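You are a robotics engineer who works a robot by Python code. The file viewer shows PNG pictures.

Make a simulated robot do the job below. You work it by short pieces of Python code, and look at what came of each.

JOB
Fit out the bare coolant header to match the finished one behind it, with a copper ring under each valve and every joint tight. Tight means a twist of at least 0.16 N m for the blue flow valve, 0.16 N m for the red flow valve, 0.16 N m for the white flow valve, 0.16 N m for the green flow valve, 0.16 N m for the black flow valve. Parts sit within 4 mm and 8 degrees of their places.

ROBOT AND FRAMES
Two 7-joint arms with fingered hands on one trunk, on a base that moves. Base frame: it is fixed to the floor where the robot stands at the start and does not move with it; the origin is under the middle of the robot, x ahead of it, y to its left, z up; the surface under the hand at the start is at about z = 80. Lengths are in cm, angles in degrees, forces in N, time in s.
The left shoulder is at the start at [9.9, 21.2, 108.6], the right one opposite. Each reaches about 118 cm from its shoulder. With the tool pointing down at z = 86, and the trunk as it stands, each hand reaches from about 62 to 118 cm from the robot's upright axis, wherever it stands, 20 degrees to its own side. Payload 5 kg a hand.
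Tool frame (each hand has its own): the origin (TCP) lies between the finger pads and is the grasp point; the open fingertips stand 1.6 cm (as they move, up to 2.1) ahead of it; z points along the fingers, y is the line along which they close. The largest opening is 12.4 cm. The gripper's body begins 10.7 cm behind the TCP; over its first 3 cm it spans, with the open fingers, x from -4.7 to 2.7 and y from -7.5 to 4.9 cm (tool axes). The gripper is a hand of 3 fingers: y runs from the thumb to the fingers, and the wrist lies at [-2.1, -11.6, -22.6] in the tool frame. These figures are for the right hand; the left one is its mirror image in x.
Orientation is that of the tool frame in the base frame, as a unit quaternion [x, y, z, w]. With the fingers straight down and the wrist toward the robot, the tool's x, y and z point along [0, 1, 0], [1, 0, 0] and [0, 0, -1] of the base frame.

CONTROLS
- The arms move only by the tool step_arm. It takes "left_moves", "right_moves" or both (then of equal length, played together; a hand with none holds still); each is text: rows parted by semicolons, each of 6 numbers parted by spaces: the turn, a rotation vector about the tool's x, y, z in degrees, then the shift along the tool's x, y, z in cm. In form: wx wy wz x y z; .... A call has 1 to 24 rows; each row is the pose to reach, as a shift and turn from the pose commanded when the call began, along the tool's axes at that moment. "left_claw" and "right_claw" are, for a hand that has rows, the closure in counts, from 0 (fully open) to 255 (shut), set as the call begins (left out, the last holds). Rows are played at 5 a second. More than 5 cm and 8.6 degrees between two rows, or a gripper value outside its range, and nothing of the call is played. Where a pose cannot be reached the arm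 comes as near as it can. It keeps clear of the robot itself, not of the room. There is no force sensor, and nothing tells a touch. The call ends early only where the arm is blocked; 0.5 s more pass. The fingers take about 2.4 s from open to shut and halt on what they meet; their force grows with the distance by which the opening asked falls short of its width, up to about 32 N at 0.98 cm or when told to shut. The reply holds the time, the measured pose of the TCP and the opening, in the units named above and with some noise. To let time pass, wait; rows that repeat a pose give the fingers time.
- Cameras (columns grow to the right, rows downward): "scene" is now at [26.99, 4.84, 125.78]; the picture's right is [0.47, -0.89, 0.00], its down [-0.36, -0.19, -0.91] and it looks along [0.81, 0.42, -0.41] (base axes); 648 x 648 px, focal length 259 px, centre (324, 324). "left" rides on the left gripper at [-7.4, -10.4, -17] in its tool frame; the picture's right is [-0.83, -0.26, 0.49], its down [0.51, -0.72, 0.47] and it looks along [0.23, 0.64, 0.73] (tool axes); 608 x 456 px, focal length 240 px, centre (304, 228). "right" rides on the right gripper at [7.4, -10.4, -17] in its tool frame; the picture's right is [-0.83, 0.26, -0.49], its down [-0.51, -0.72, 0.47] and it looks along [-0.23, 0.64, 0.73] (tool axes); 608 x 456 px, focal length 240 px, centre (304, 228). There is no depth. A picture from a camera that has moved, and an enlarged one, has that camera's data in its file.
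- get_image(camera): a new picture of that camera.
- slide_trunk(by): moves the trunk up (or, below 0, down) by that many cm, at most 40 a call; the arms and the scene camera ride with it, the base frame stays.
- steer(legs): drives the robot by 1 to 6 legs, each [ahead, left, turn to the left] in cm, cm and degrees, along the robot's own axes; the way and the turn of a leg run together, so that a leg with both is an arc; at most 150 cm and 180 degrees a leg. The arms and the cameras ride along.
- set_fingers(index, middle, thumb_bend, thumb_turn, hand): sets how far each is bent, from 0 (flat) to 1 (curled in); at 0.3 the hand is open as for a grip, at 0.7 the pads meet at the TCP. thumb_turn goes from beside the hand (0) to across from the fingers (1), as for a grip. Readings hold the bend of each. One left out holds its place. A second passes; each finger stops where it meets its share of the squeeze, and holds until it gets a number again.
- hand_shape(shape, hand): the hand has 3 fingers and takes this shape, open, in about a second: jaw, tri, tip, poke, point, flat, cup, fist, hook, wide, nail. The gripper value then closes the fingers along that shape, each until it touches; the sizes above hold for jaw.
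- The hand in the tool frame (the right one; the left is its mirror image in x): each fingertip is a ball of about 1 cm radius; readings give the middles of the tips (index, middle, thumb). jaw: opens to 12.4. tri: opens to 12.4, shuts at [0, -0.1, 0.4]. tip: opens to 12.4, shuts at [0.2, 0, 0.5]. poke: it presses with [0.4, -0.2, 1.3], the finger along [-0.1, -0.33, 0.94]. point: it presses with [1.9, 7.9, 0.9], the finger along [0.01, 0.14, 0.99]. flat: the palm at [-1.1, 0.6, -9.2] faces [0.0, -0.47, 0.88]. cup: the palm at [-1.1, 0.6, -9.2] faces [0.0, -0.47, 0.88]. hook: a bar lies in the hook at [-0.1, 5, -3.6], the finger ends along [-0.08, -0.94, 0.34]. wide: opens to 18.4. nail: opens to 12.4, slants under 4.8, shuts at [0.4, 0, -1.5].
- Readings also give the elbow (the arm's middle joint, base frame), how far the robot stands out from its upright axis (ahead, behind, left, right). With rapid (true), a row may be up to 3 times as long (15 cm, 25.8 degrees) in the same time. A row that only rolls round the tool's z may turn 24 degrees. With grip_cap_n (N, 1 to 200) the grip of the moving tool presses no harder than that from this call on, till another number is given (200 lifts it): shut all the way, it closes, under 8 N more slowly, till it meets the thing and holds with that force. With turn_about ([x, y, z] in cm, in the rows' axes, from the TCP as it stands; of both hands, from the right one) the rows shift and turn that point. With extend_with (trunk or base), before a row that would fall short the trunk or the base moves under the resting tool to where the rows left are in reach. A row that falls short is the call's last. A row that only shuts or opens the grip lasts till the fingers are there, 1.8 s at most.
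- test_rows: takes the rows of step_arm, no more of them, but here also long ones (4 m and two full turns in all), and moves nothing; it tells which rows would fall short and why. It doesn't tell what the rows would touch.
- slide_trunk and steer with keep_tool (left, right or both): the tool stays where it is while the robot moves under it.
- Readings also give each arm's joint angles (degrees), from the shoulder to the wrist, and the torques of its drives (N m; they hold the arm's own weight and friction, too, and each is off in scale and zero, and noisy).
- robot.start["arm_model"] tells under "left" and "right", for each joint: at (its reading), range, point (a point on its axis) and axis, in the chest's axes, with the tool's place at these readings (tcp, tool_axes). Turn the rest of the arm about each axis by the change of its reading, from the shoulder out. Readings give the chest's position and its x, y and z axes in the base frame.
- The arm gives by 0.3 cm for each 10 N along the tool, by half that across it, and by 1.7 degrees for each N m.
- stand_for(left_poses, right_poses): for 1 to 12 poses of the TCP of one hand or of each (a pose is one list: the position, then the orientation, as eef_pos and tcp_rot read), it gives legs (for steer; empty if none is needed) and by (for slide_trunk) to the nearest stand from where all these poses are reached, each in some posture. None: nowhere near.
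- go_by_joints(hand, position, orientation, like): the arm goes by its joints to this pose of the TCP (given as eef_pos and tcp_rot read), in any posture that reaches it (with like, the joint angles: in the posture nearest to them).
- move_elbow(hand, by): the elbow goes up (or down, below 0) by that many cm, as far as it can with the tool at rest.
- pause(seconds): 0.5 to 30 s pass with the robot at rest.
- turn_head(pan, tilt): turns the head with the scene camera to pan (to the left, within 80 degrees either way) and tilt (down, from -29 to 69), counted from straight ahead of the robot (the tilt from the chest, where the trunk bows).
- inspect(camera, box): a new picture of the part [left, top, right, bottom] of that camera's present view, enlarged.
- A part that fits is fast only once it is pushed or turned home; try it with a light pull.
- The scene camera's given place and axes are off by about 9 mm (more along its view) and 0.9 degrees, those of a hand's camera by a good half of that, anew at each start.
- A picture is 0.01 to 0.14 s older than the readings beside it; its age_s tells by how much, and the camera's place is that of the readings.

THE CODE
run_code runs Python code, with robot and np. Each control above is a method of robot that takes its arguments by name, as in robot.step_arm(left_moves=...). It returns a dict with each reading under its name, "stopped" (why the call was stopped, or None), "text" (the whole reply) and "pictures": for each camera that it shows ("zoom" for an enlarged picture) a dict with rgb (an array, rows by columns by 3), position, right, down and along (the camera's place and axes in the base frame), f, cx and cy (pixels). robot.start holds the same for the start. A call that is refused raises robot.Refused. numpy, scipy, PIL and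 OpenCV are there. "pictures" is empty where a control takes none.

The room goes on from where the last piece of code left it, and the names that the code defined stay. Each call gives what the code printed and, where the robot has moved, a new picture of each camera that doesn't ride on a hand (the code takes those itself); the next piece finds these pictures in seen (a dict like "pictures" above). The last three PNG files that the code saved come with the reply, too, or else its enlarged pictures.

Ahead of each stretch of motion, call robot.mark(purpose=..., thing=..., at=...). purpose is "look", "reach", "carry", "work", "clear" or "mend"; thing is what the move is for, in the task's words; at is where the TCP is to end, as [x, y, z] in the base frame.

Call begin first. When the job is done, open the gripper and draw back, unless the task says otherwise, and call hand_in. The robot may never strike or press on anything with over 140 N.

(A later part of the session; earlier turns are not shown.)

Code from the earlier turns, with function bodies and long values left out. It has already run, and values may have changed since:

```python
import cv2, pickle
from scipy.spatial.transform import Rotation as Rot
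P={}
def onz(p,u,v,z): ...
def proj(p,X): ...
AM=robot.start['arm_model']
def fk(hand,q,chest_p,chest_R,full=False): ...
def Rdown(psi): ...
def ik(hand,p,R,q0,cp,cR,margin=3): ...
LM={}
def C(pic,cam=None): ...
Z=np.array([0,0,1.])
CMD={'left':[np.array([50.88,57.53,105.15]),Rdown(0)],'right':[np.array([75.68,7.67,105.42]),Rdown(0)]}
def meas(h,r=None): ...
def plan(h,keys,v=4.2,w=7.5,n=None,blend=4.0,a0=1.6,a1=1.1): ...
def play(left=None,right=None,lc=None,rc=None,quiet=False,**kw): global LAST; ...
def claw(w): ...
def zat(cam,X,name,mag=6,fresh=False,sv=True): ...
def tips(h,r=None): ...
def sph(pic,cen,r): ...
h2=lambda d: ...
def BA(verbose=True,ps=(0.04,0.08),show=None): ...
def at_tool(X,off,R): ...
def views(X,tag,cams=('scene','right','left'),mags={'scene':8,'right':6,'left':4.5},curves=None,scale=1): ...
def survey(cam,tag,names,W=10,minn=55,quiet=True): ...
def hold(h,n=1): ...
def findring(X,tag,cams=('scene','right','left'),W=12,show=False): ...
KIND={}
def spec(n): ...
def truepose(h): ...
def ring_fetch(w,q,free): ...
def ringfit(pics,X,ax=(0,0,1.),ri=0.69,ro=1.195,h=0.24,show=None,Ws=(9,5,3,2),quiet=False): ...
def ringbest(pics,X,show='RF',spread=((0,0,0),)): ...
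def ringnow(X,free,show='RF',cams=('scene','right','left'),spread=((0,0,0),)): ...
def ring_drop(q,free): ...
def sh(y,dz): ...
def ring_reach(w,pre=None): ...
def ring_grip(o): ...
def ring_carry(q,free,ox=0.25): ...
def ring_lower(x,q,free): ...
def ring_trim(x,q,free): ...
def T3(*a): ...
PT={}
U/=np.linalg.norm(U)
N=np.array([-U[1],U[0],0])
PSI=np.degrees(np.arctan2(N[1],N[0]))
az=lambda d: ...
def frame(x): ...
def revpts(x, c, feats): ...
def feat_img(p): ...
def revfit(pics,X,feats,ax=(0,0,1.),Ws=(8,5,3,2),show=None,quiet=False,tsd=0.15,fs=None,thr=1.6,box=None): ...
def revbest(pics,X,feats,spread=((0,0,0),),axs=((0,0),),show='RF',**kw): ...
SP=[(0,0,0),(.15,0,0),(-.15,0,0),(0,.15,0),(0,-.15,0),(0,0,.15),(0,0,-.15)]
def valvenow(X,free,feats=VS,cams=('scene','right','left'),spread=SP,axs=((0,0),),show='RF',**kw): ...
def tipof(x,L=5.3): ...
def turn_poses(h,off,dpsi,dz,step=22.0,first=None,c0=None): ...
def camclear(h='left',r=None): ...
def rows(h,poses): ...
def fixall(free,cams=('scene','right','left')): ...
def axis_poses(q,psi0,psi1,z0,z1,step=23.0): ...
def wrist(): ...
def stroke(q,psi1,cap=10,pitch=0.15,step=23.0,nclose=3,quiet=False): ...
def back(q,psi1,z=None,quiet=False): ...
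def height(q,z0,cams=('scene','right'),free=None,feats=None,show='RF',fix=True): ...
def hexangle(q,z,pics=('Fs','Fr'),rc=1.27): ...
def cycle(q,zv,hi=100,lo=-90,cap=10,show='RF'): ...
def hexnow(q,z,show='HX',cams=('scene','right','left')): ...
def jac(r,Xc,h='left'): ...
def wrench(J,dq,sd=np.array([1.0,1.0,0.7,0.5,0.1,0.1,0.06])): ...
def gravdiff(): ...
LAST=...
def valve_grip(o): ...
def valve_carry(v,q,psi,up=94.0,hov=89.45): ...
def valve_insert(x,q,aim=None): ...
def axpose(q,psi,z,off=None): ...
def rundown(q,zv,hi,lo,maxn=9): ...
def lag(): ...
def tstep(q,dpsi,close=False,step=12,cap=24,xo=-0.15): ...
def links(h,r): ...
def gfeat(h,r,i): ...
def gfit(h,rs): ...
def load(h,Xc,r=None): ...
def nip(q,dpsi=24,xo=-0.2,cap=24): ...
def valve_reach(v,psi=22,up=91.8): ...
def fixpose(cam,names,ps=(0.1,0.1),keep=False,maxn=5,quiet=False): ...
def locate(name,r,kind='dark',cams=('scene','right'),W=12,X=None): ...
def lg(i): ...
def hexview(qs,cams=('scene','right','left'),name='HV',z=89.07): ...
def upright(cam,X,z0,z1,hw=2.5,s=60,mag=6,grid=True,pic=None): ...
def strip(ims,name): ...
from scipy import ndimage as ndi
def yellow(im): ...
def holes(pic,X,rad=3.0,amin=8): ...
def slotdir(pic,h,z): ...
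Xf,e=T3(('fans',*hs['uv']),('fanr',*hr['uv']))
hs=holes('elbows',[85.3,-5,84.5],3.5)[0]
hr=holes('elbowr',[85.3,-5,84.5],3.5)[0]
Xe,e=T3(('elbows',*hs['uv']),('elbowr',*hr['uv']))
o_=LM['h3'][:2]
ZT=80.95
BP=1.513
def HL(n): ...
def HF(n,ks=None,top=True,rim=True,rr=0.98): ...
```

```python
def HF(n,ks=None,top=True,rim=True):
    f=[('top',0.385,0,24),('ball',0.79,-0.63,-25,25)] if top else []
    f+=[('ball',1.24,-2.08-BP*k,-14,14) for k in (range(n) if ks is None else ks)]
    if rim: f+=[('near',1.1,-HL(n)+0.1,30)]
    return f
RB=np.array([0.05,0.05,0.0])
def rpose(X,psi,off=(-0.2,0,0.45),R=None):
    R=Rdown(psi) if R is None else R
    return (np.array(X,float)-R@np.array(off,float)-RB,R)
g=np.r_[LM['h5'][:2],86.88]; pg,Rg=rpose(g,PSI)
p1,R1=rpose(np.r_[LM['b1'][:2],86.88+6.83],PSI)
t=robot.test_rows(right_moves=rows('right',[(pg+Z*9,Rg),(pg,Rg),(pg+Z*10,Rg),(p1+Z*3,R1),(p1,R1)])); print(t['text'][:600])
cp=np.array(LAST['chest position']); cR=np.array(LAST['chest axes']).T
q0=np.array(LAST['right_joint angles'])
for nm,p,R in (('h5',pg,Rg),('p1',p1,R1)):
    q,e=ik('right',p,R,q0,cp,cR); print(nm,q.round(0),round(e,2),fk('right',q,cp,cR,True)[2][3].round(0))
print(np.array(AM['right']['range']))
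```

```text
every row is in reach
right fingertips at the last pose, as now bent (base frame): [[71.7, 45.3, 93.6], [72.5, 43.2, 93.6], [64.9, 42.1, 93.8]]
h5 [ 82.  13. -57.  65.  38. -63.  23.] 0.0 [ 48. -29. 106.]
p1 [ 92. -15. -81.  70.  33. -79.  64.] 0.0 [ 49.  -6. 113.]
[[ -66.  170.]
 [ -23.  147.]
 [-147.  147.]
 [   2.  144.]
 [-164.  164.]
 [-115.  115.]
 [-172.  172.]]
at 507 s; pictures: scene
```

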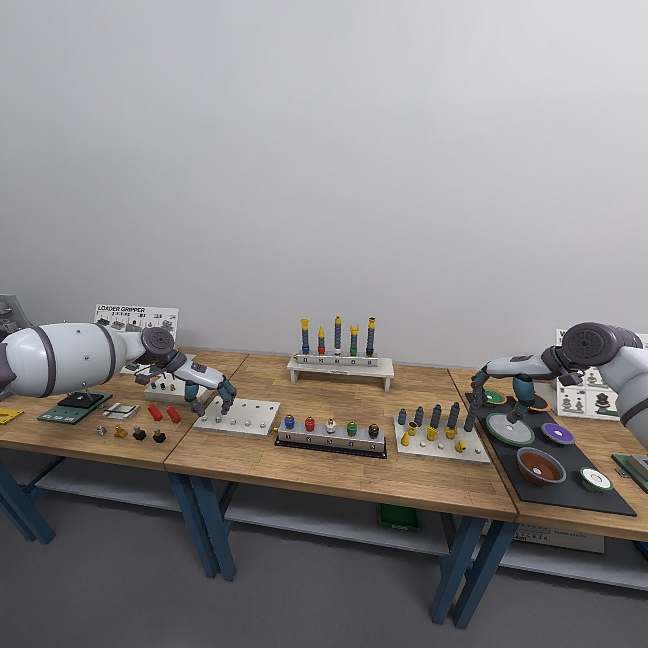

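```python
robot.mark(purpose='reach',thing='5-bead hose',at=pg.round(1).tolist())
pl=plan('right',[(pg+Z*9.5,Rg,3.5),(pg,Rg)]); print(len(pl))
play(right=pl,rc=claw(4.1))
FREE=['cone','funnel','h3','h4','twa','twb','b5','b4','b3','b2','b1']
fixall(FREE)
pt,Rt=truepose('right'); print('true-cmd',pt-CMD['right'][0],'grip pt in tool',Rt.T@(g-pt))
views(g,'V')
```

```text
11
t 509.3 chest [3.93, -0.01, 129.75]
right pos [93.35  3.57 87.28] err [ 0.05 -0.02 -0.05] rot err [ 0.19 -0.13 -0.01] yaw 19.5 w 3.95 tips [[0.77, 3.02, 0.51], [-1.54, 3.0, 0.51], [0.04, -3.07, 0.43]]
   q [83.2, 13.3, -59.7, 64.0, 40.0, -61.4, 24.6] tq [52.75, -3.57, 7.78, 7.88, 0.06, 0.93, 0.18]
  fix scene [ 0.    0.01 -0.01  0.01  0.01  0.01] ['cone', 'funnel', 'h3', 'h4', 'twa'] max res 0.2
  fix right [ 0.01  0.09  0.2  -0.02 -0.04 -0.15] ['cone', 'funnel', 'h3', 'h4', 'twb'] max res 1.0
  fix left [ 0.15  0.04 -0.04  0.06  0.03 -0.08] ['funnel', 'h3', 'h4', 'b5', 'b4'] max res 1.1
true-cmd [0.06 0.03 0.16] grip pt in tool [-0.18 -0.01  0.61]
at 509 s; pictures: scene, V.png
```

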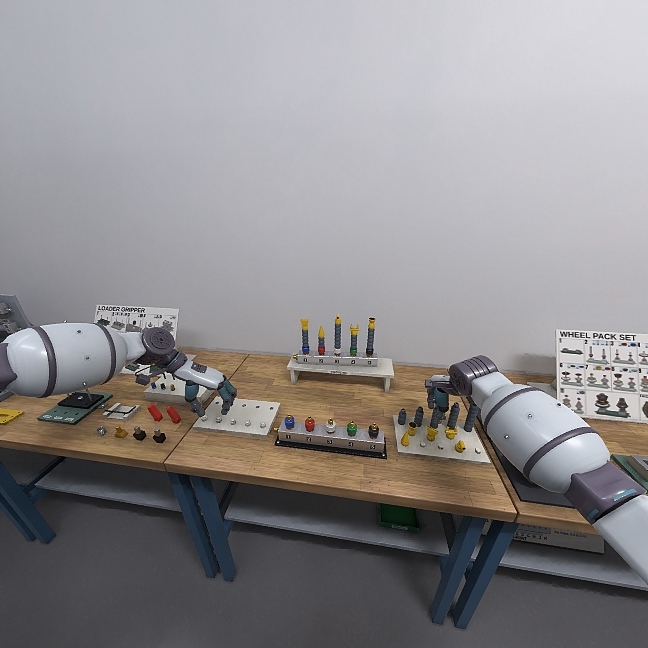

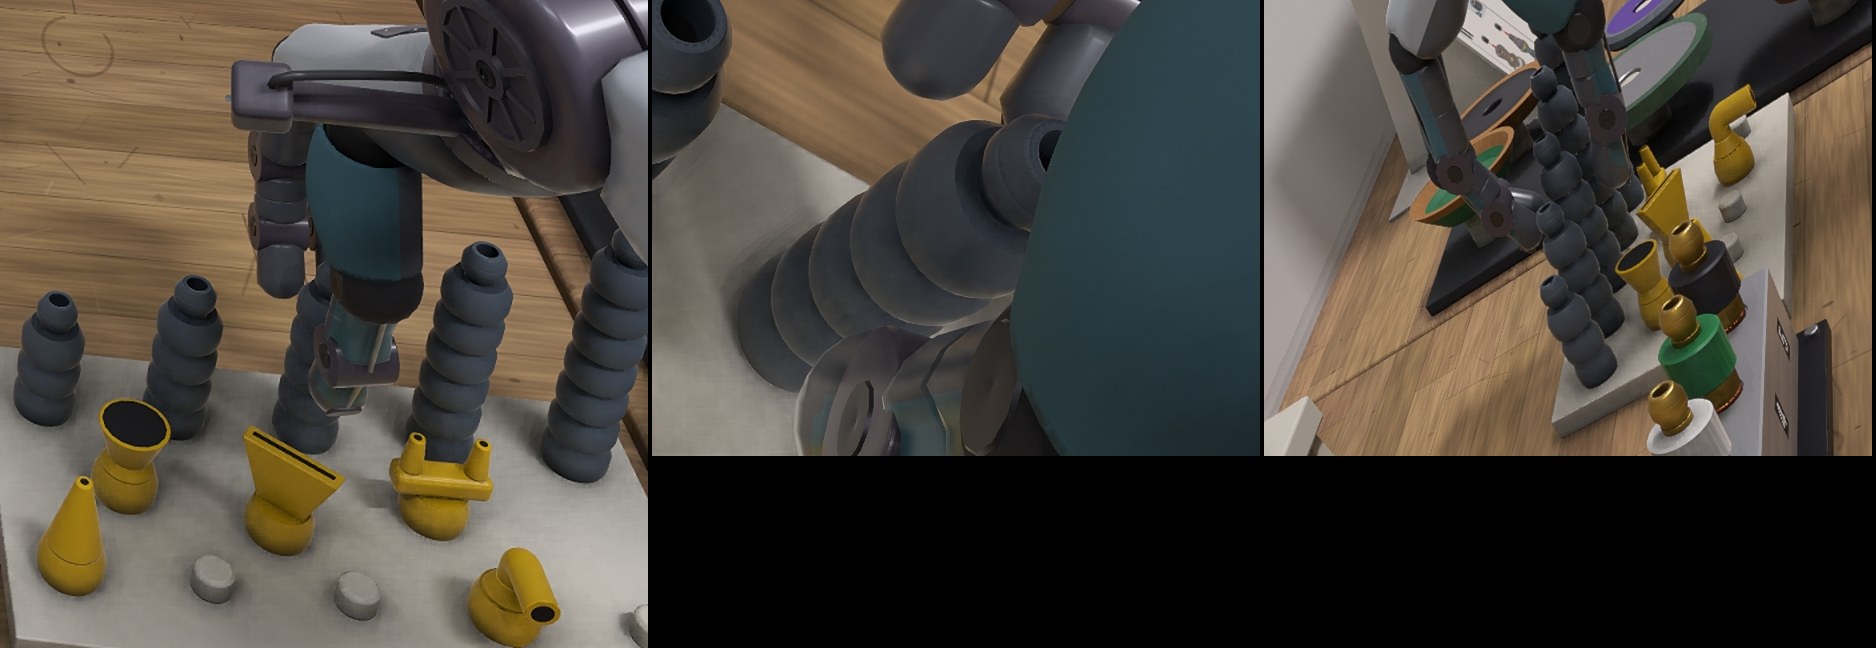

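```python
play(right=hold('right',1),rc=255,grip_cap_n=22)
def partnow(X,feats,zc,cams=('scene','right','left'),spread=SP,axs=((0,0),),show='RF',mags={'scene':6,'right':3.6,'left':6},fix=True,**kw):
    if fix:
        for cam in cams: fixpose(cam,FREE,maxn=5,quiet=cam!='right')
    pics=[zat(cam,np.array(X)+Z*zc,'F'+cam[0],mag=mags[cam],sv=False) for cam in cams]
    return revbest(pics,X,feats,spread=spread,axs=axs,show=show,**kw)
x=partnow(LM['h5'],HF(5),-4.4,cams=('scene','right'))
pt,Rt=truepose('right'); print('true-cmd',pt-CMD['right'][0],'top in tool',Rt.T@(x[:3]-pt),'axis',Rt.T@frame(x)[2])
```

```text
t 510.8 chest [3.92, -0.0, 129.75]
right pos [93.35  3.58 87.3 ] err [ 0.05 -0.01 -0.03] rot err [ 0.19 -0.13 -0.01] yaw 19.5 w 1.34 tips [[0.85, 1.09, 0.51], [-1.68, 1.67, 0.53], [0.01, -1.87, 0.31]]
   q [83.2, 13.3, -59.7, 64.0, 40.0, -61.4, 24.6] tq [51.48, -1.87, 8.27, 8.35, -0.36, 0.98, -0.08]
  fix right [ 0.02  0.08  0.2   0.02 -0.03 -0.11] ['cone', 'funnel', 'h3', 'h4', 'twa'] max res 0.7
  fit [93.63  3.01 89.79] tilt [ 1.76 -2.74] n [87, 54] med 0.26 score 115
true-cmd [0.07 0.06 0.17] top in tool [-0.68  0.04 -2.29] axis [-0.05  0.02 -1.  ]
at 511 s; pictures: scene, RF.png
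```

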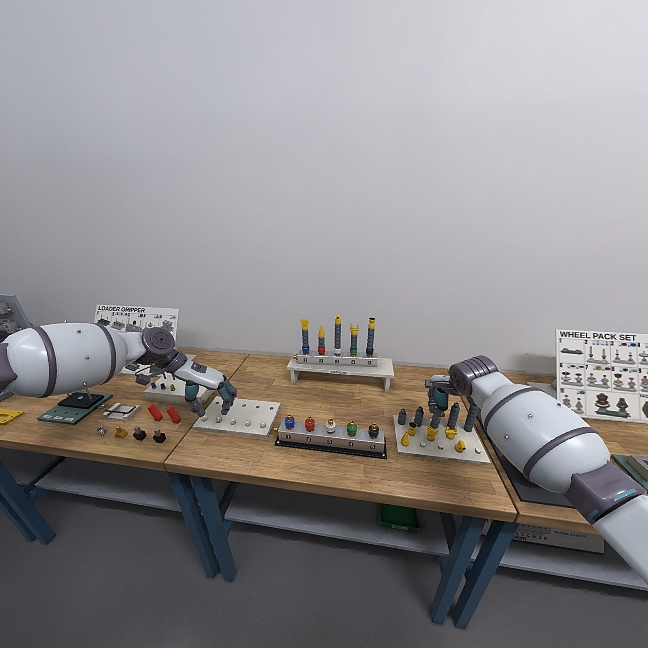

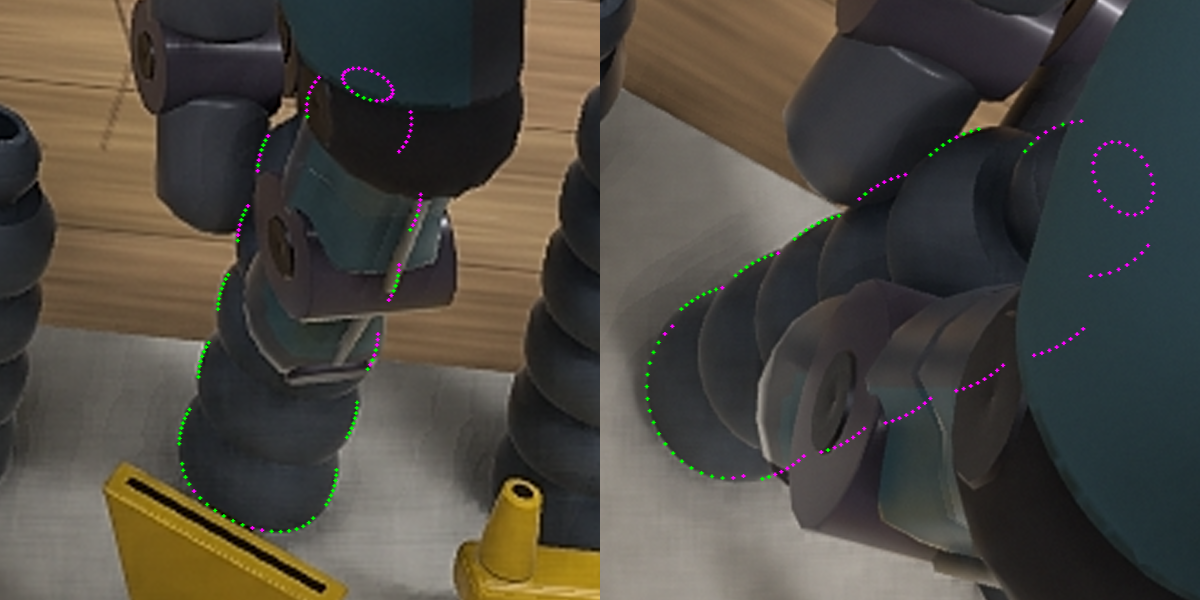

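```python
IH={}
def sethand(x):
    pt,Rt=truepose('right'); IH['top']=Rt.T@(x[:3]-pt); IH['ax']=Rt.T@frame(x)[2]
    IH['dp']=pt-CMD['right'][0]; IH['dR']=Rt@CMD['right'][1].T
    print('  true-cmd',IH['dp'],'top in tool',IH['top'],'axis',IH['ax'])
def upR(psi,frac=1.0):
    R=Rdown(psi); a=R@IH['ax']; v=np.cross(a,Z); s=np.linalg.norm(v)
    return Rot.from_rotvec(v/max(s,1e-9)*np.arcsin(s)*frac).as_matrix()@R
def partpose(Xtop,psi,dp=None,R=None):
    Rt=upR(psi) if R is None else R; dp=IH['dp'] if dp is None else dp
    return np.array(Xtop,float)-Rt@IH['top']-dp, Rt
sethand(x)
SZH=6.83
n=5; Xh=np.r_[LM['b1'][:2],LM['h5'][2]+SZH+2.5]
ph,Rh=partpose(Xh,PSI); c,Rc=CMD['right']
robot.mark(purpose='carry',thing='5-bead hose',at=(ph-Z*2.5).round(1).tolist())
pl=plan('right',[(c+Z*11.5,Rc,3.0),(ph+Z*2.2+(c-ph)*[0.08,0.08,0],Rh,3.0),(ph,Rh)]); print(len(pl))
play(right=pl)
FREE=['b5','b4','b3','b2','cone','funnel','h3','h4','b1']
x=partnow(Xh,HF(5),-5.5,mags={'scene':6,'right':3.6,'left':4.5}); sethand(x); print('bottom',tipof(x,HL(5)),'ball',LM['b1'])
```

```text
true-cmd [0.07 0.06 0.17] top in tool [-0.68  0.04 -2.29] axis [-0.05  0.02 -1.  ]
17
t 514.7 chest [4.0, 0.01, 129.84]
right pos [68.17 43.53 96.64] err [-0.11 -0.16  0.04] rot err [0.09 0.28 0.18] yaw 19.7 w 0.64 tips [[0.74, -0.07, 0.11], [-1.63, 1.75, 0.59], [0.06, -1.39, 0.39]]
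   q [98.6, -15.5, -86.6, 69.7, 39.4, -78.6, 66.9] tq [44.02, -8.89, 11.03, 5.5, -0.88, 0.17, 0.06]
  fix right [ 0.12 -0.01  0.15  0.02  0.02 -0.05] ['b5', 'b4', 'b3', 'cone', 'funnel'] max res 0.9
  fit [68.72 42.5  99.07] tilt [ 1.71 -0.71] n [70, 37, 86] med 0.34 score 150
  true-cmd [ 0.   -0.17  0.18] top in tool [-1.22  0.11 -2.23] axis [-0.07  0.04 -1.  ]
bottom [68.46 42.6  90.27] ball [68.54 43.21 89.07]
at 515 s; pictures: scene, RF.png
```

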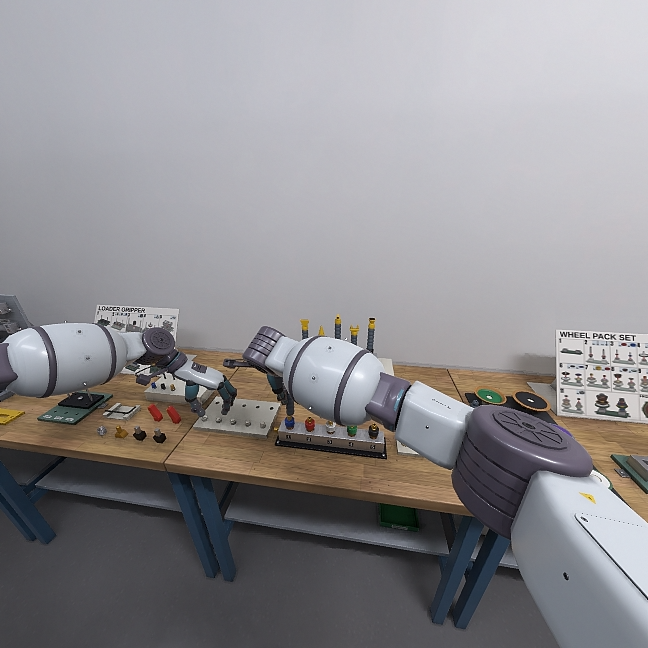

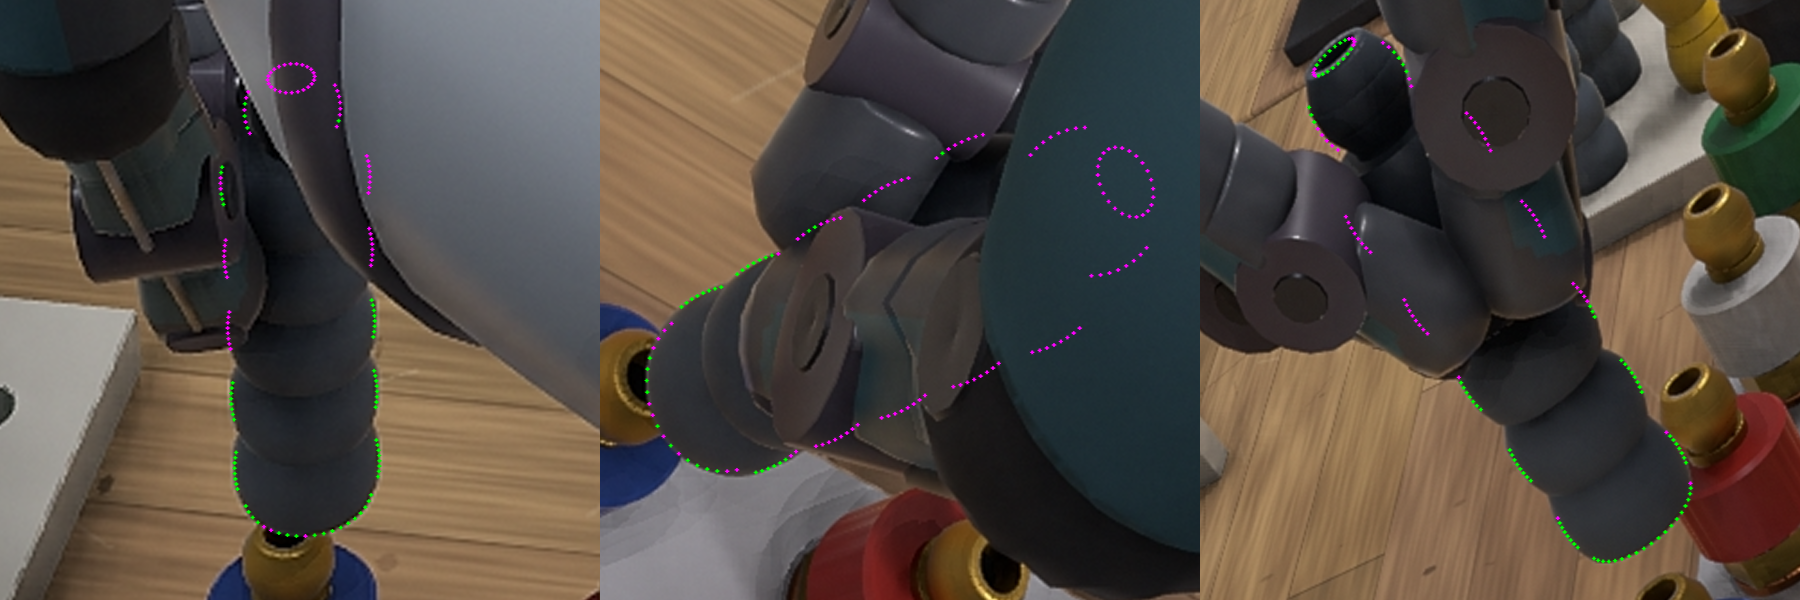

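```python
def rload(r0,r1=None,X=None):
    r1=r1 or LAST; X=meas('right',r1)[0] if X is None else X
    dq=np.array(r1['right_joint torques'])-np.array(r0['right_joint torques'])
    return wrench(jac(r1,X,'right'),dq,sd=1.41*np.array([1.0,1.0,0.7,0.6,0.13,0.13,0.07]))[0]
r0=LAST; B=LM['b1']; L=HL(5)
pa,Ra=partpose(np.r_[B[:2],89.6+L],PSI); pb,Rb=partpose(np.r_[B[:2],88.55+L],PSI)
play(right=plan('right',[(pa,Ra,0.4),(pb,Rb)],v=0.7,a0=0.4,a1=0.25))
print('load',rload(r0))
x=partnow(np.r_[B[:2],88.55+L],HF(5),-5.5,mags={'scene':6,'right':3.6,'left':4.5}); sethand(x); print('bottom',tipof(x,L),'ball',B)
```

```text
t 516.1 chest [3.99, -0.05, 129.53]
right pos [68.16 44.37 94.75] err [-0.01 -0.   -0.11] rot err [0.04 0.17 0.02] yaw 19.6 w 0.64 tips [[0.74, -0.07, 0.11], [-1.63, 1.75, 0.59], [-0.01, -1.38, 0.3]]
   q [98.3, -16.6, -88.6, 68.4, 37.9, -77.5, 68.1] tq [44.5, -9.22, 8.81, 1.99, -0.95, -0.02, -0.14]
load [ 2.87 -0.   -4.13 -0.04  0.02  0.16]
  no fix for scene
  fix right [ 0.14  0.09  0.08  0.08  0.03 -0.04] ['b5', 'b4', 'b3', 'cone', 'funnel'] max res 0.8
  fit [68.82 43.05 97.35] tilt [ 1.59 -0.94] n [44, 38, 92] med 0.34 score 137
  true-cmd [ 0.12  0.1  -0.04] top in tool [-1.68  0.11 -2.42] axis [-0.09  0.05 -0.99]
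bottom [68.58 43.2  88.55] ball [68.54 43.21 89.07]
at 516 s; pictures: scene, RF.png
```

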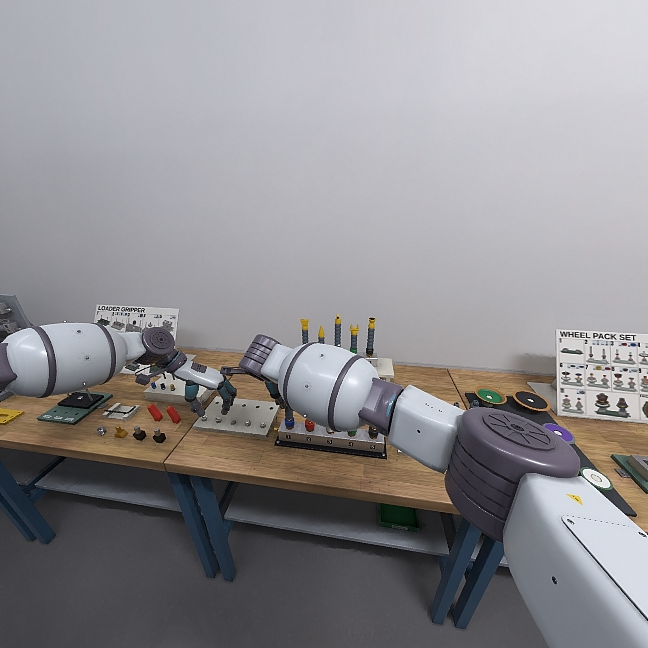

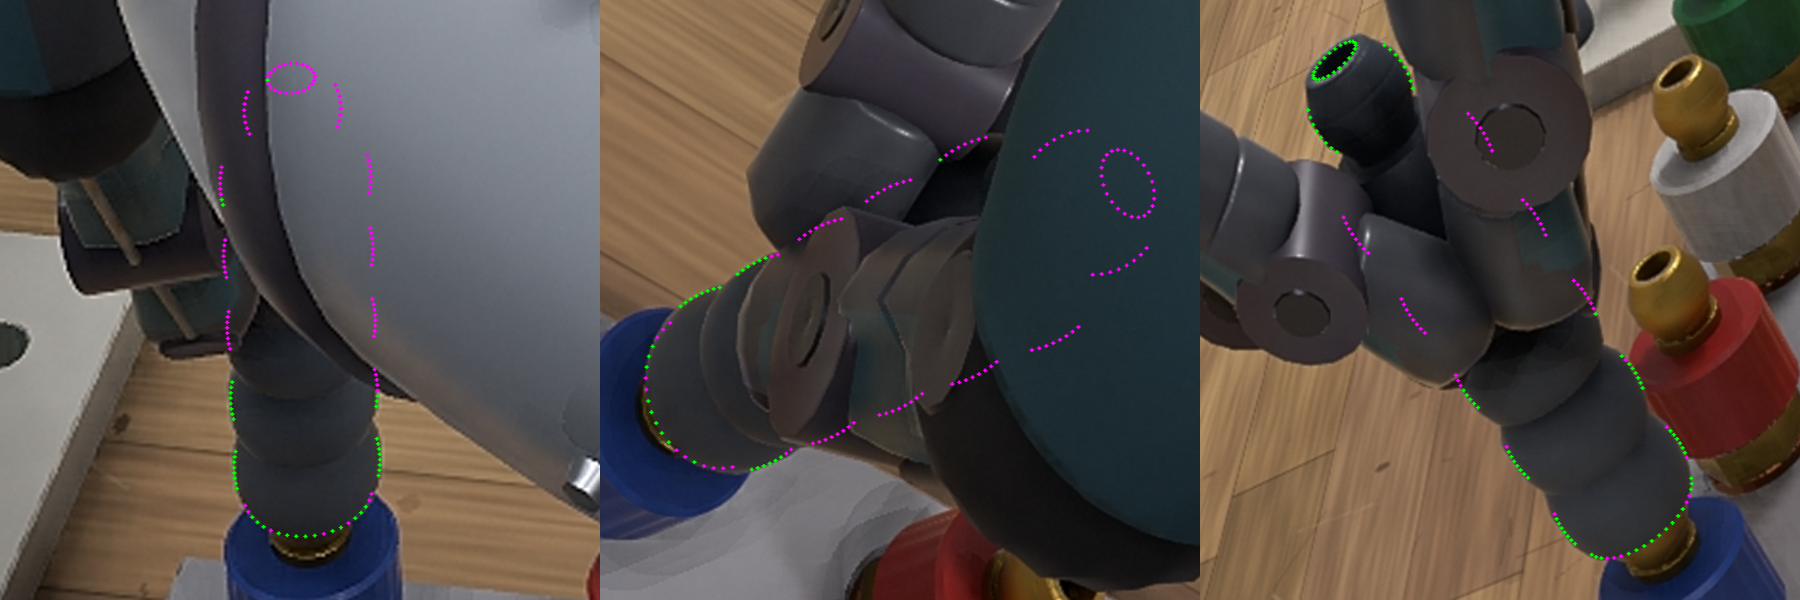

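```python
r1=LAST; c,Rc=CMD['right']; d=np.array([-0.2,0.18,-1.2])
robot.mark(purpose='work',thing='5-bead hose',at=(c+d).round(1).tolist())
play(right=[(c+d*0.35,Rc),(c+d*0.8,Rc),(c+d,Rc)])
print('load',rload(r0),rload(r1))
x=partnow(np.r_[B[:2],87.9+L],HF(5),-5.5,mags={'scene':6,'right':3.6,'left':4.5},spread=[(0,0,z) for z in (-0.2,0,0.2,0.4,0.6)]); sethand(x); print('bottom',tipof(x,L),'ball',B)
```

```text
t 517.1 chest [3.83, -0.02, 129.81]
right pos [68.05 44.5  94.01] err [ 0.08 -0.05  0.35] rot err [ 0.16 -0.05  0.09] yaw 19.7 w 0.65 tips [[0.74, -0.07, 0.11], [-1.63, 1.75, 0.59], [-0.01, -1.38, 0.3]]
   q [97.5, -16.9, -89.1, 67.9, 37.2, -77.1, 68.3] tq [38.3, -10.64, 7.94, 6.05, -0.01, 0.56, 0.01]
load [-0.67  2.73 -7.28 -0.01 -0.04  0.12] [-3.53  2.74 -3.14  0.03 -0.06 -0.03]
  no fix for scene
  fix right [ 0.08  0.01  0.14  0.02  0.04 -0.06] ['b5', 'b4', 'b3', 'cone', 'funnel'] max res 0.9
  fit [68.74 43.04 96.51] tilt [ 1.3  -1.26] n [51, 41, 91] med 0.31 score 147
  true-cmd [ 0.15 -0.05  0.48] top in tool [-1.74  0.18 -2.26] axis [-0.1   0.05 -0.99]
bottom [68.54 43.24 87.71] ball [68.54 43.21 89.07]
at 517 s; pictures: scene, RF.png
```

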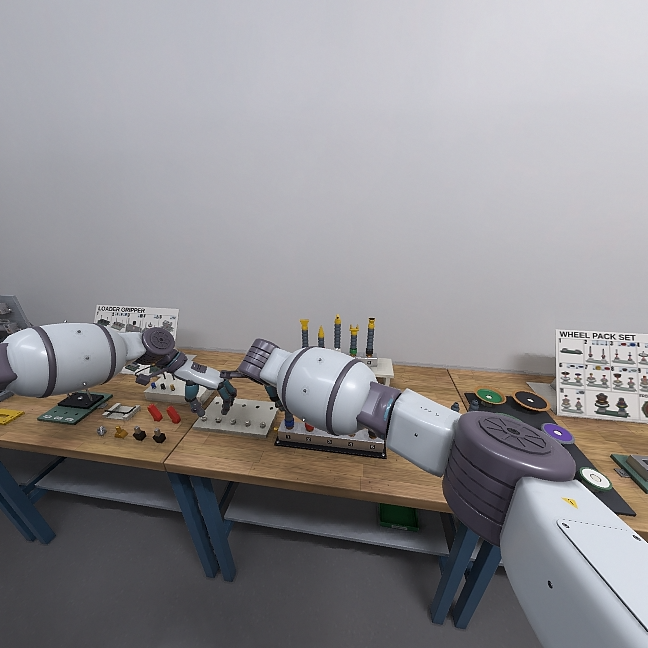

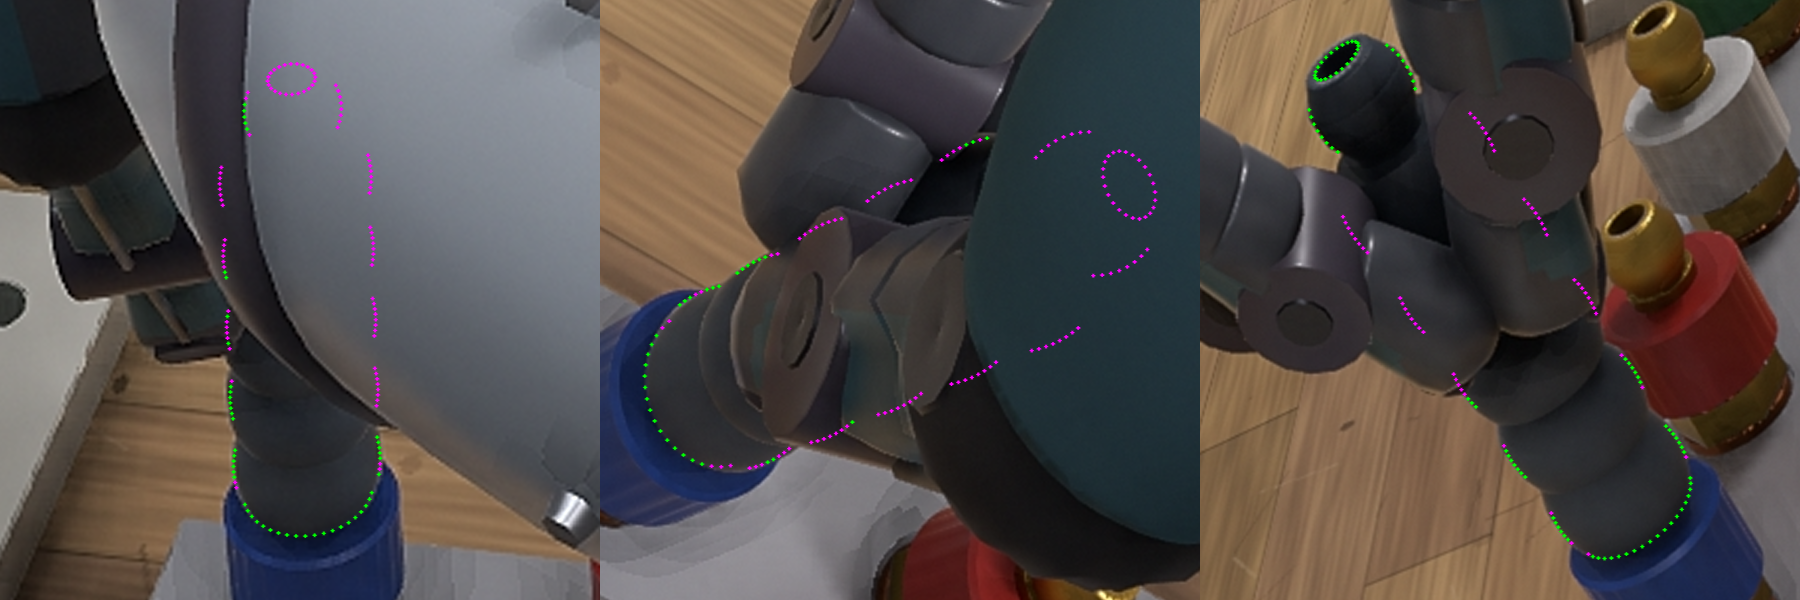

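```python
c,Rc=CMD['right']; d=np.array([0,0,0.78])
play(right=[(c+d*0.6,Rc),(c+d,Rc)])
print('load',rload(r0))
x=partnow(np.r_[B[:2],87.75+L],HF(5),-5.5,mags={'scene':6,'right':3.6,'left':4.5},spread=[(0,0,z) for z in (0,0.2,0.4)]); sethand(x); print('bottom',tipof(x,L),'ball',B)
```

```text
t 517.7 chest [4.04, 0.05, 129.68]
right pos [68.15 44.51 94.15] err [ 0.18 -0.04 -0.29] rot err [0.07 0.01 0.02] yaw 19.6 w 0.61 tips [[0.74, -0.07, 0.11], [-1.63, 1.75, 0.59], [0.0, -1.53, 0.31]]
   q [97.6, -16.8, -88.9, 68.2, 37.2, -77.4, 68.3] tq [46.27, -12.21, 10.05, 3.96, -0.78, 0.89, -0.03]
load [ 1.23  2.82 -1.54 -0.03  0.03  0.23]
  no fix for scene
  fix right [ 0.07 -0.05  0.12  0.02  0.03 -0.05] ['b5', 'b4', 'b3', 'cone', 'funnel'] max res 0.8
  fit [68.73 43.06 96.52] tilt [ 1.31 -1.18] n [51, 41, 93] med 0.33 score 146
  true-cmd [ 0.24 -0.1  -0.18] top in tool [-1.63  0.11 -2.15] axis [-0.1   0.05 -0.99]
bottom [68.53 43.24 87.72] ball [68.54 43.21 89.07]
at 518 s; pictures: scene, RF.png
```

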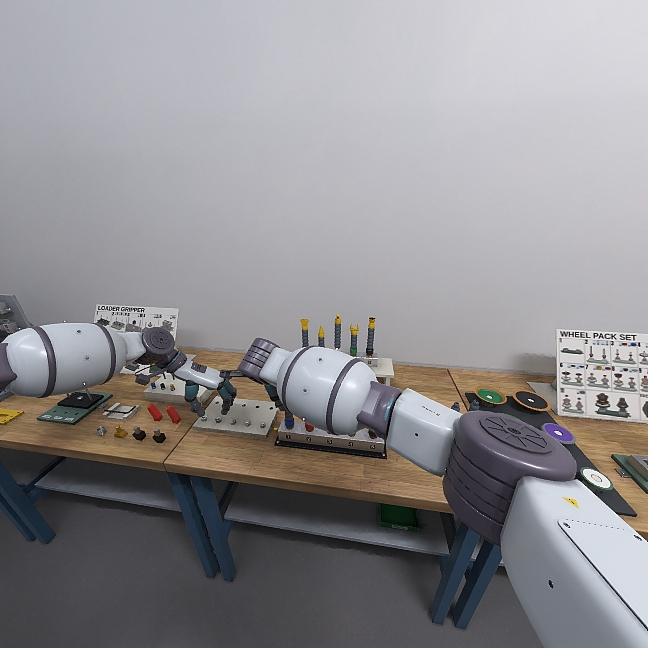

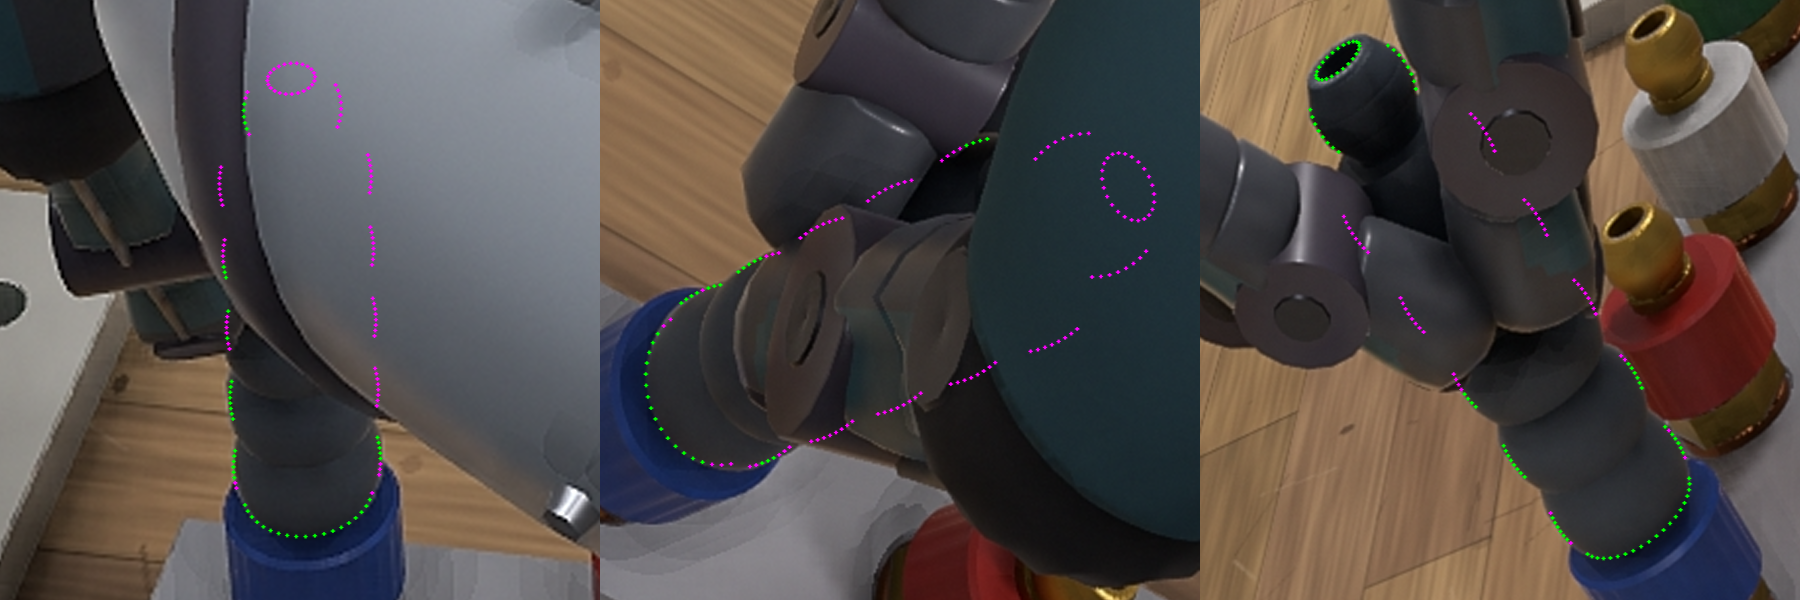

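```python
print(PT)
CAPF=[('side',1.49,-1.75,1.49,-3.15),('near',1.48,-3.34),('near',1.49,-1.72),('near',1.36,-1.57)]
```

```text
{'cone': (array([ 99.59,  48.74, 105.27]), [0.06, 0.06, 0.03]), 'twa': (array([104.24,  38.15, 106.15]), [0.02, 0.03, 0.02]), 'twb': (array([105.2 ,  35.95, 106.15]), [0.06, 0.06, 0.05]), 'funnel': (array([107.19,  31.09, 108.77]), [0.0, 0.0]), 'fanL': (array([ 96.49,  56.4 , 107.57]), [0.0, 0.0]), 'fanR': (array([ 97.93,  52.96, 107.59]), [0.03, 0.03]), 'elb': (array([100.1 ,  42.01, 109.81]), [0.02, 0.02]), 'l2': (array([97.66, 47.93, 90.91]), [0.04, 0.01, 0.03]), 'l3': (array([100.19,  42.09,  90.91]), [0.04, 0.02, 0.04]), 'l4': (array([102.72,  36.2 ,  90.93]), [0.05, 0.03, 0.05]), 'l5': (array([105.22,  30.33,  90.91]), [0.04, 0.03, 0.06])}
at 518 s; pictures: none, as the robot has not moved
```

```python
P2=PT['cone'][0][:2]; P5=PT['funnel'][0][:2]; PP={i:P2+(P5-P2)*(i-2)/3 for i in range(1,6)}
def zscan(pics,XY,z0,feats,rng=0.5,tilt=(0,0)):
    zs=z0+np.arange(-rng,rng+.001,0.01); out=[]
    for p in pics:
        F=feat_img(p).astype(np.float32); c=C(p); sc=[]
        def val(pt):
            q_=(pt-0.5).astype(np.float32); return cv2.remap(F,q_[:,:1],q_[:,1:],cv2.INTER_LINEAR,borderMode=cv2.BORDER_REPLICATE)[:,0]
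        for z in zs:
            Xs,tg=revpts(np.r_[XY,z,tilt],c,feats); uv=proj(c,Xs); t=proj(c,Xs+0.01*tg)-uv; t/=np.linalg.norm(t,axis=1)[:,None]; nn=np.c_[t[:,1],-t[:,0]]
            gn=np.linalg.norm(val(uv+nn*0.8)-val(uv-nn*0.8),axis=1); gt=np.linalg.norm(val(uv+t*0.8)-val(uv-t*0.8),axis=1)
            sc.append(np.sqrt(np.clip(gn-1.5*gt,0,None)).sum())
        out.append(round(float(zs[np.argmax(sc)]),2))
    return out
ims=[upright('left',np.r_[PP[i],0],92.5,101,hw=2.2) for i in (2,3,4)]+[upright('left',np.r_[LM['b1'][:2],0],92.5-8.27,101-8.27,hw=2.2),upright('left',np.r_[LM['b2'][:2],0],92.5-8.27,101-8.27,hw=2.2)]
strip(ims,'A')
for i,n in ((2,3),(3,7),(4,4),(5,6)):
    pics=[zat(cam,np.r_[PP[i],97.5],'F'+cam[0],mag=6,sv=False) for cam in ('left','right')]
    zc=revbest(pics,np.r_[PP[i],97.36],CAPF,show=None,tsd=0.001); zh=revbest(pics,np.r_[zc[:2],zc[2]+n*BP-0.1],HF(n,top=False,ks=range(max(0,n-4),n)),show=None,tsd=0.001,spread=[(0,0,0),(0,0,.15),(0,0,-.15)])
    print(i,'cap',zc[:3],'hose bottom rel. to ball top',zh[2]-HL(n)-zc[2], zh[:2]-zc[:2])
```

```text
fit [99.92 48.87 97.37] tilt [ 0.01 -0.  ] n [50, 72] med 0.46 score 76
  fit [100.08  48.86 101.72] tilt [-0. -0.] n [63, 68] med 0.30 score 105
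2 cap [99.92 48.87 97.37] hose bottom rel. to ball top -1.4370320254996045 [ 0.16 -0.01]
  fit [99.65 44.12 98.06] tilt [0. 0.] n [68, 0] med 0.23 score 53
  fit [102.65  42.95 107.77] tilt [-0.   -0.01] n [81, 60] med 0.33 score 111
3 cap [99.65 44.12 98.06] hose bottom rel. to ball top -2.1211925843593633 [ 3.   -1.17]
  fit [101.96  38.39  98.05] tilt [0. 0.] n [53, 0] med 0.49 score 35
  fit [105.22  37.03 103.23] tilt [-0.   -0.01] n [79, 40] med 0.28 score 99
4 cap [101.96  38.39  98.05] hose bottom rel. to ball top -2.1159601297974717 [ 3.26 -1.36]
  fit [103.07  33.46  98.32] tilt [0. 0.] n [46, 0] med 0.38 score 34
  fit [107.74  31.14 106.26] tilt [-0. -0.] n [80, 10] med 0.24 score 82
5 cap [103.07  33.46  98.32] hose bottom rel. to ball top -2.375936794588114 [ 4.67 -2.32]
at 518 s; pictures: A.png
```

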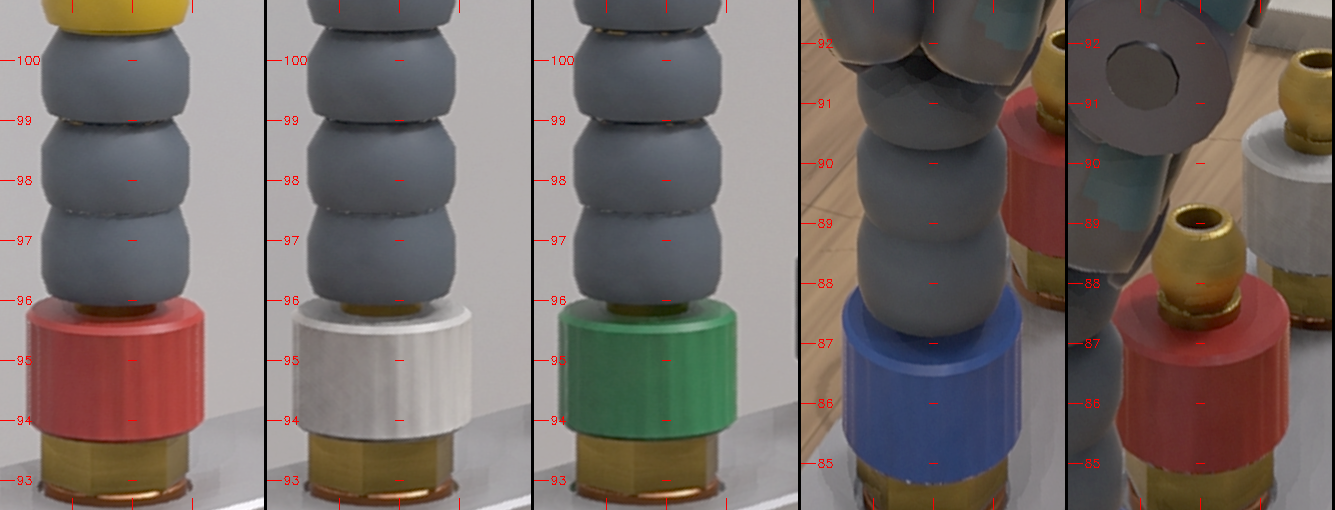

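```python
U3=np.r_[U[:2],0]; N3=np.r_[N[:2],0]
RB=np.array([0.06,0.05,0.17])
def leave(dist=4.5,up=2.0,sg=1):
    c,Rc=CMD['right']; return (c+sg*U3*dist+Z*up,Rc,2.0)
g=np.r_[LM['h3'][:2],83.85]; pg,Rg=rpose(g,12,off=(-0.35,0.1,0.5))
c,Rc=CMD['right']
robot.mark(purpose='clear',thing='5-bead hose',at=leave()[0].round(1).tolist())
play(right=[(c-Z*0.25,Rc)]*3,rc=claw(4.1),quiet=True); print(LAST['t'],LAST['right_grip_width'],LAST['right_fingertips'])
robot.mark(purpose='reach',thing='3-bead hose',at=pg.round(1).tolist())
pl=plan('right',[leave(),(pg+Z*9.5,Rg,4.0),(pg,Rg)]); print(len(pl))
play(right=pl)
FREE=['cone','funnel','b5','b4','b3','b2','h4','twa','twb']
fixall(FREE)
pt,Rt=truepose('right'); print('true-cmd',pt-CMD['right'][0],'grip pt in tool',Rt.T@(g-pt))
x=partnow(np.r_[B[:2],96.52],HF(5),-4.5,cams=('scene','left'),mags={'scene':6,'left':4.5},fix=False); print('bottom',tipof(x,L))
```

```text
518.8 2.41 [[0.72, 1.3, 0.3], [-1.61, 2.5, 0.53], [0.0, -2.34, 0.25]]
15
t 522.6 chest [4.01, -0.13, 129.71]
right pos [89.81 13.62 84.04] err [ 0.07  0.09 -0.14] rot err [-0.31 -0.2   0.02] yaw 12.0 w 4.28 tips [[0.81, 3.0, 0.42], [-1.53, 2.97, 0.49], [-0.13, -3.17, 0.26]]
   q [93.0, 8.5, -85.4, 63.2, 42.8, -57.6, 53.3] tq [52.92, -5.12, 9.97, 4.74, -0.19, 0.74, 0.16]
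  fix scene [ 0.02  0.01 -0.01  0.04  0.01 -0.01] ['cone', 'funnel', 'b5', 'b4', 'b3'] max res 0.4
  fix right [ 0.16 -0.08  0.03 -0.03 -0.03 -0.11] ['cone', 'twa', 'twb'] max res 0.7
  fix left [-0.03 -0.07  0.03  0.02  0.    0.11] ['cone', 'b5', 'b4', 'b3', 'b2'] max res 1.1
true-cmd [ 0.23 -0.03 -0.1 ] grip pt in tool [-0.24 -0.05  0.23]
  fit [68.55 43.21 96.61] tilt [ 0.14 -0.07] n [132, 131] med 0.28 score 215
bottom [68.53 43.22 87.8 ]
at 523 s; pictures: scene, RF.png
```

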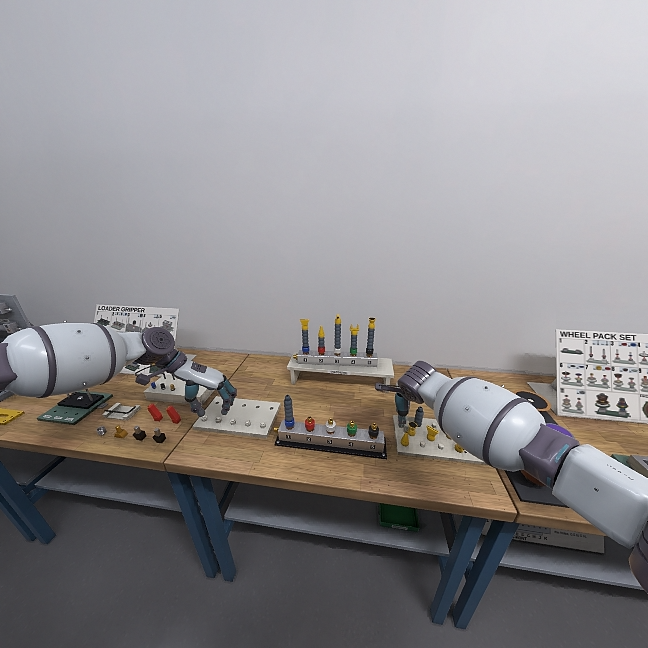

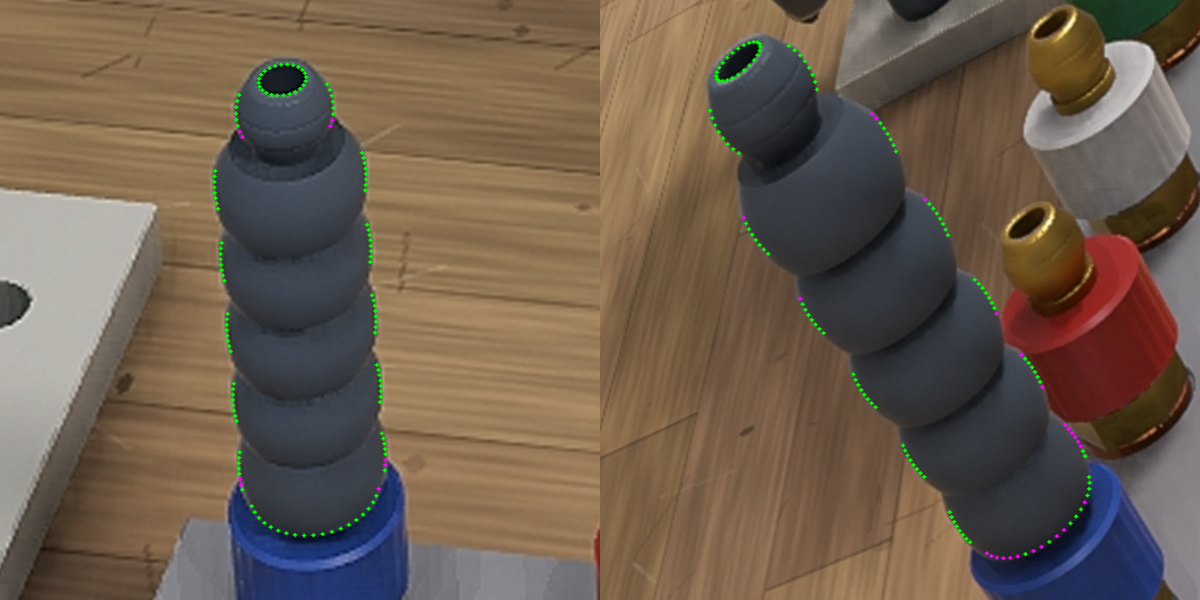

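```python
LM['t1']=x[:3].copy(); KIND['t1']=(0.386,'dark',0)
def camfit(X,feats,zc,cam='right',mag=3.6,show=None):
    # refine the hand camera's place on a part that stands at a known place
    pic=zat(cam,np.array(X)+Z*zc,'F'+cam[0],mag=mag,sv=False); x=revbest([pic],X,feats,spread=[(0,0,0),(.15,0,0),(-.15,0,0),(0,.15,0),(0,-.15,0)],tsd=0.0005,show=show,quiet=True) if False else revfit([pic],X,feats,tsd=0.0005,show=show,quiet=True)
    o=C(pic)['position']; d=x[:3]+Z*zc-o; Xa=o+d*(X[2]+zc-o[2])/d[2]; print('  seen at',x[:3],'on its level',Xa[:2]-np.array(X)[:2],'score %.0f'%revfit.score); return Xa-Z*zc
Xa=camfit(LM['h3'],HF(3),-3.0,show='RF')
pt,Rt=truepose('right'); o=Rt.T@(np.r_[Xa[:2],83.85]-pt); print('in tool',o)
p=P['_right']; pm,Rm=meas('right'); print('mount',Rm.T@(np.array(p['position'])-pm))
```

```text
seen at [89.93 13.26 86.76] on its level [-0.02 -0.01] score 51
in tool [-0.24 -0.07  0.23]
mount [  7.31 -10.45 -17.1 ]
at 523 s; pictures: RF.png
```

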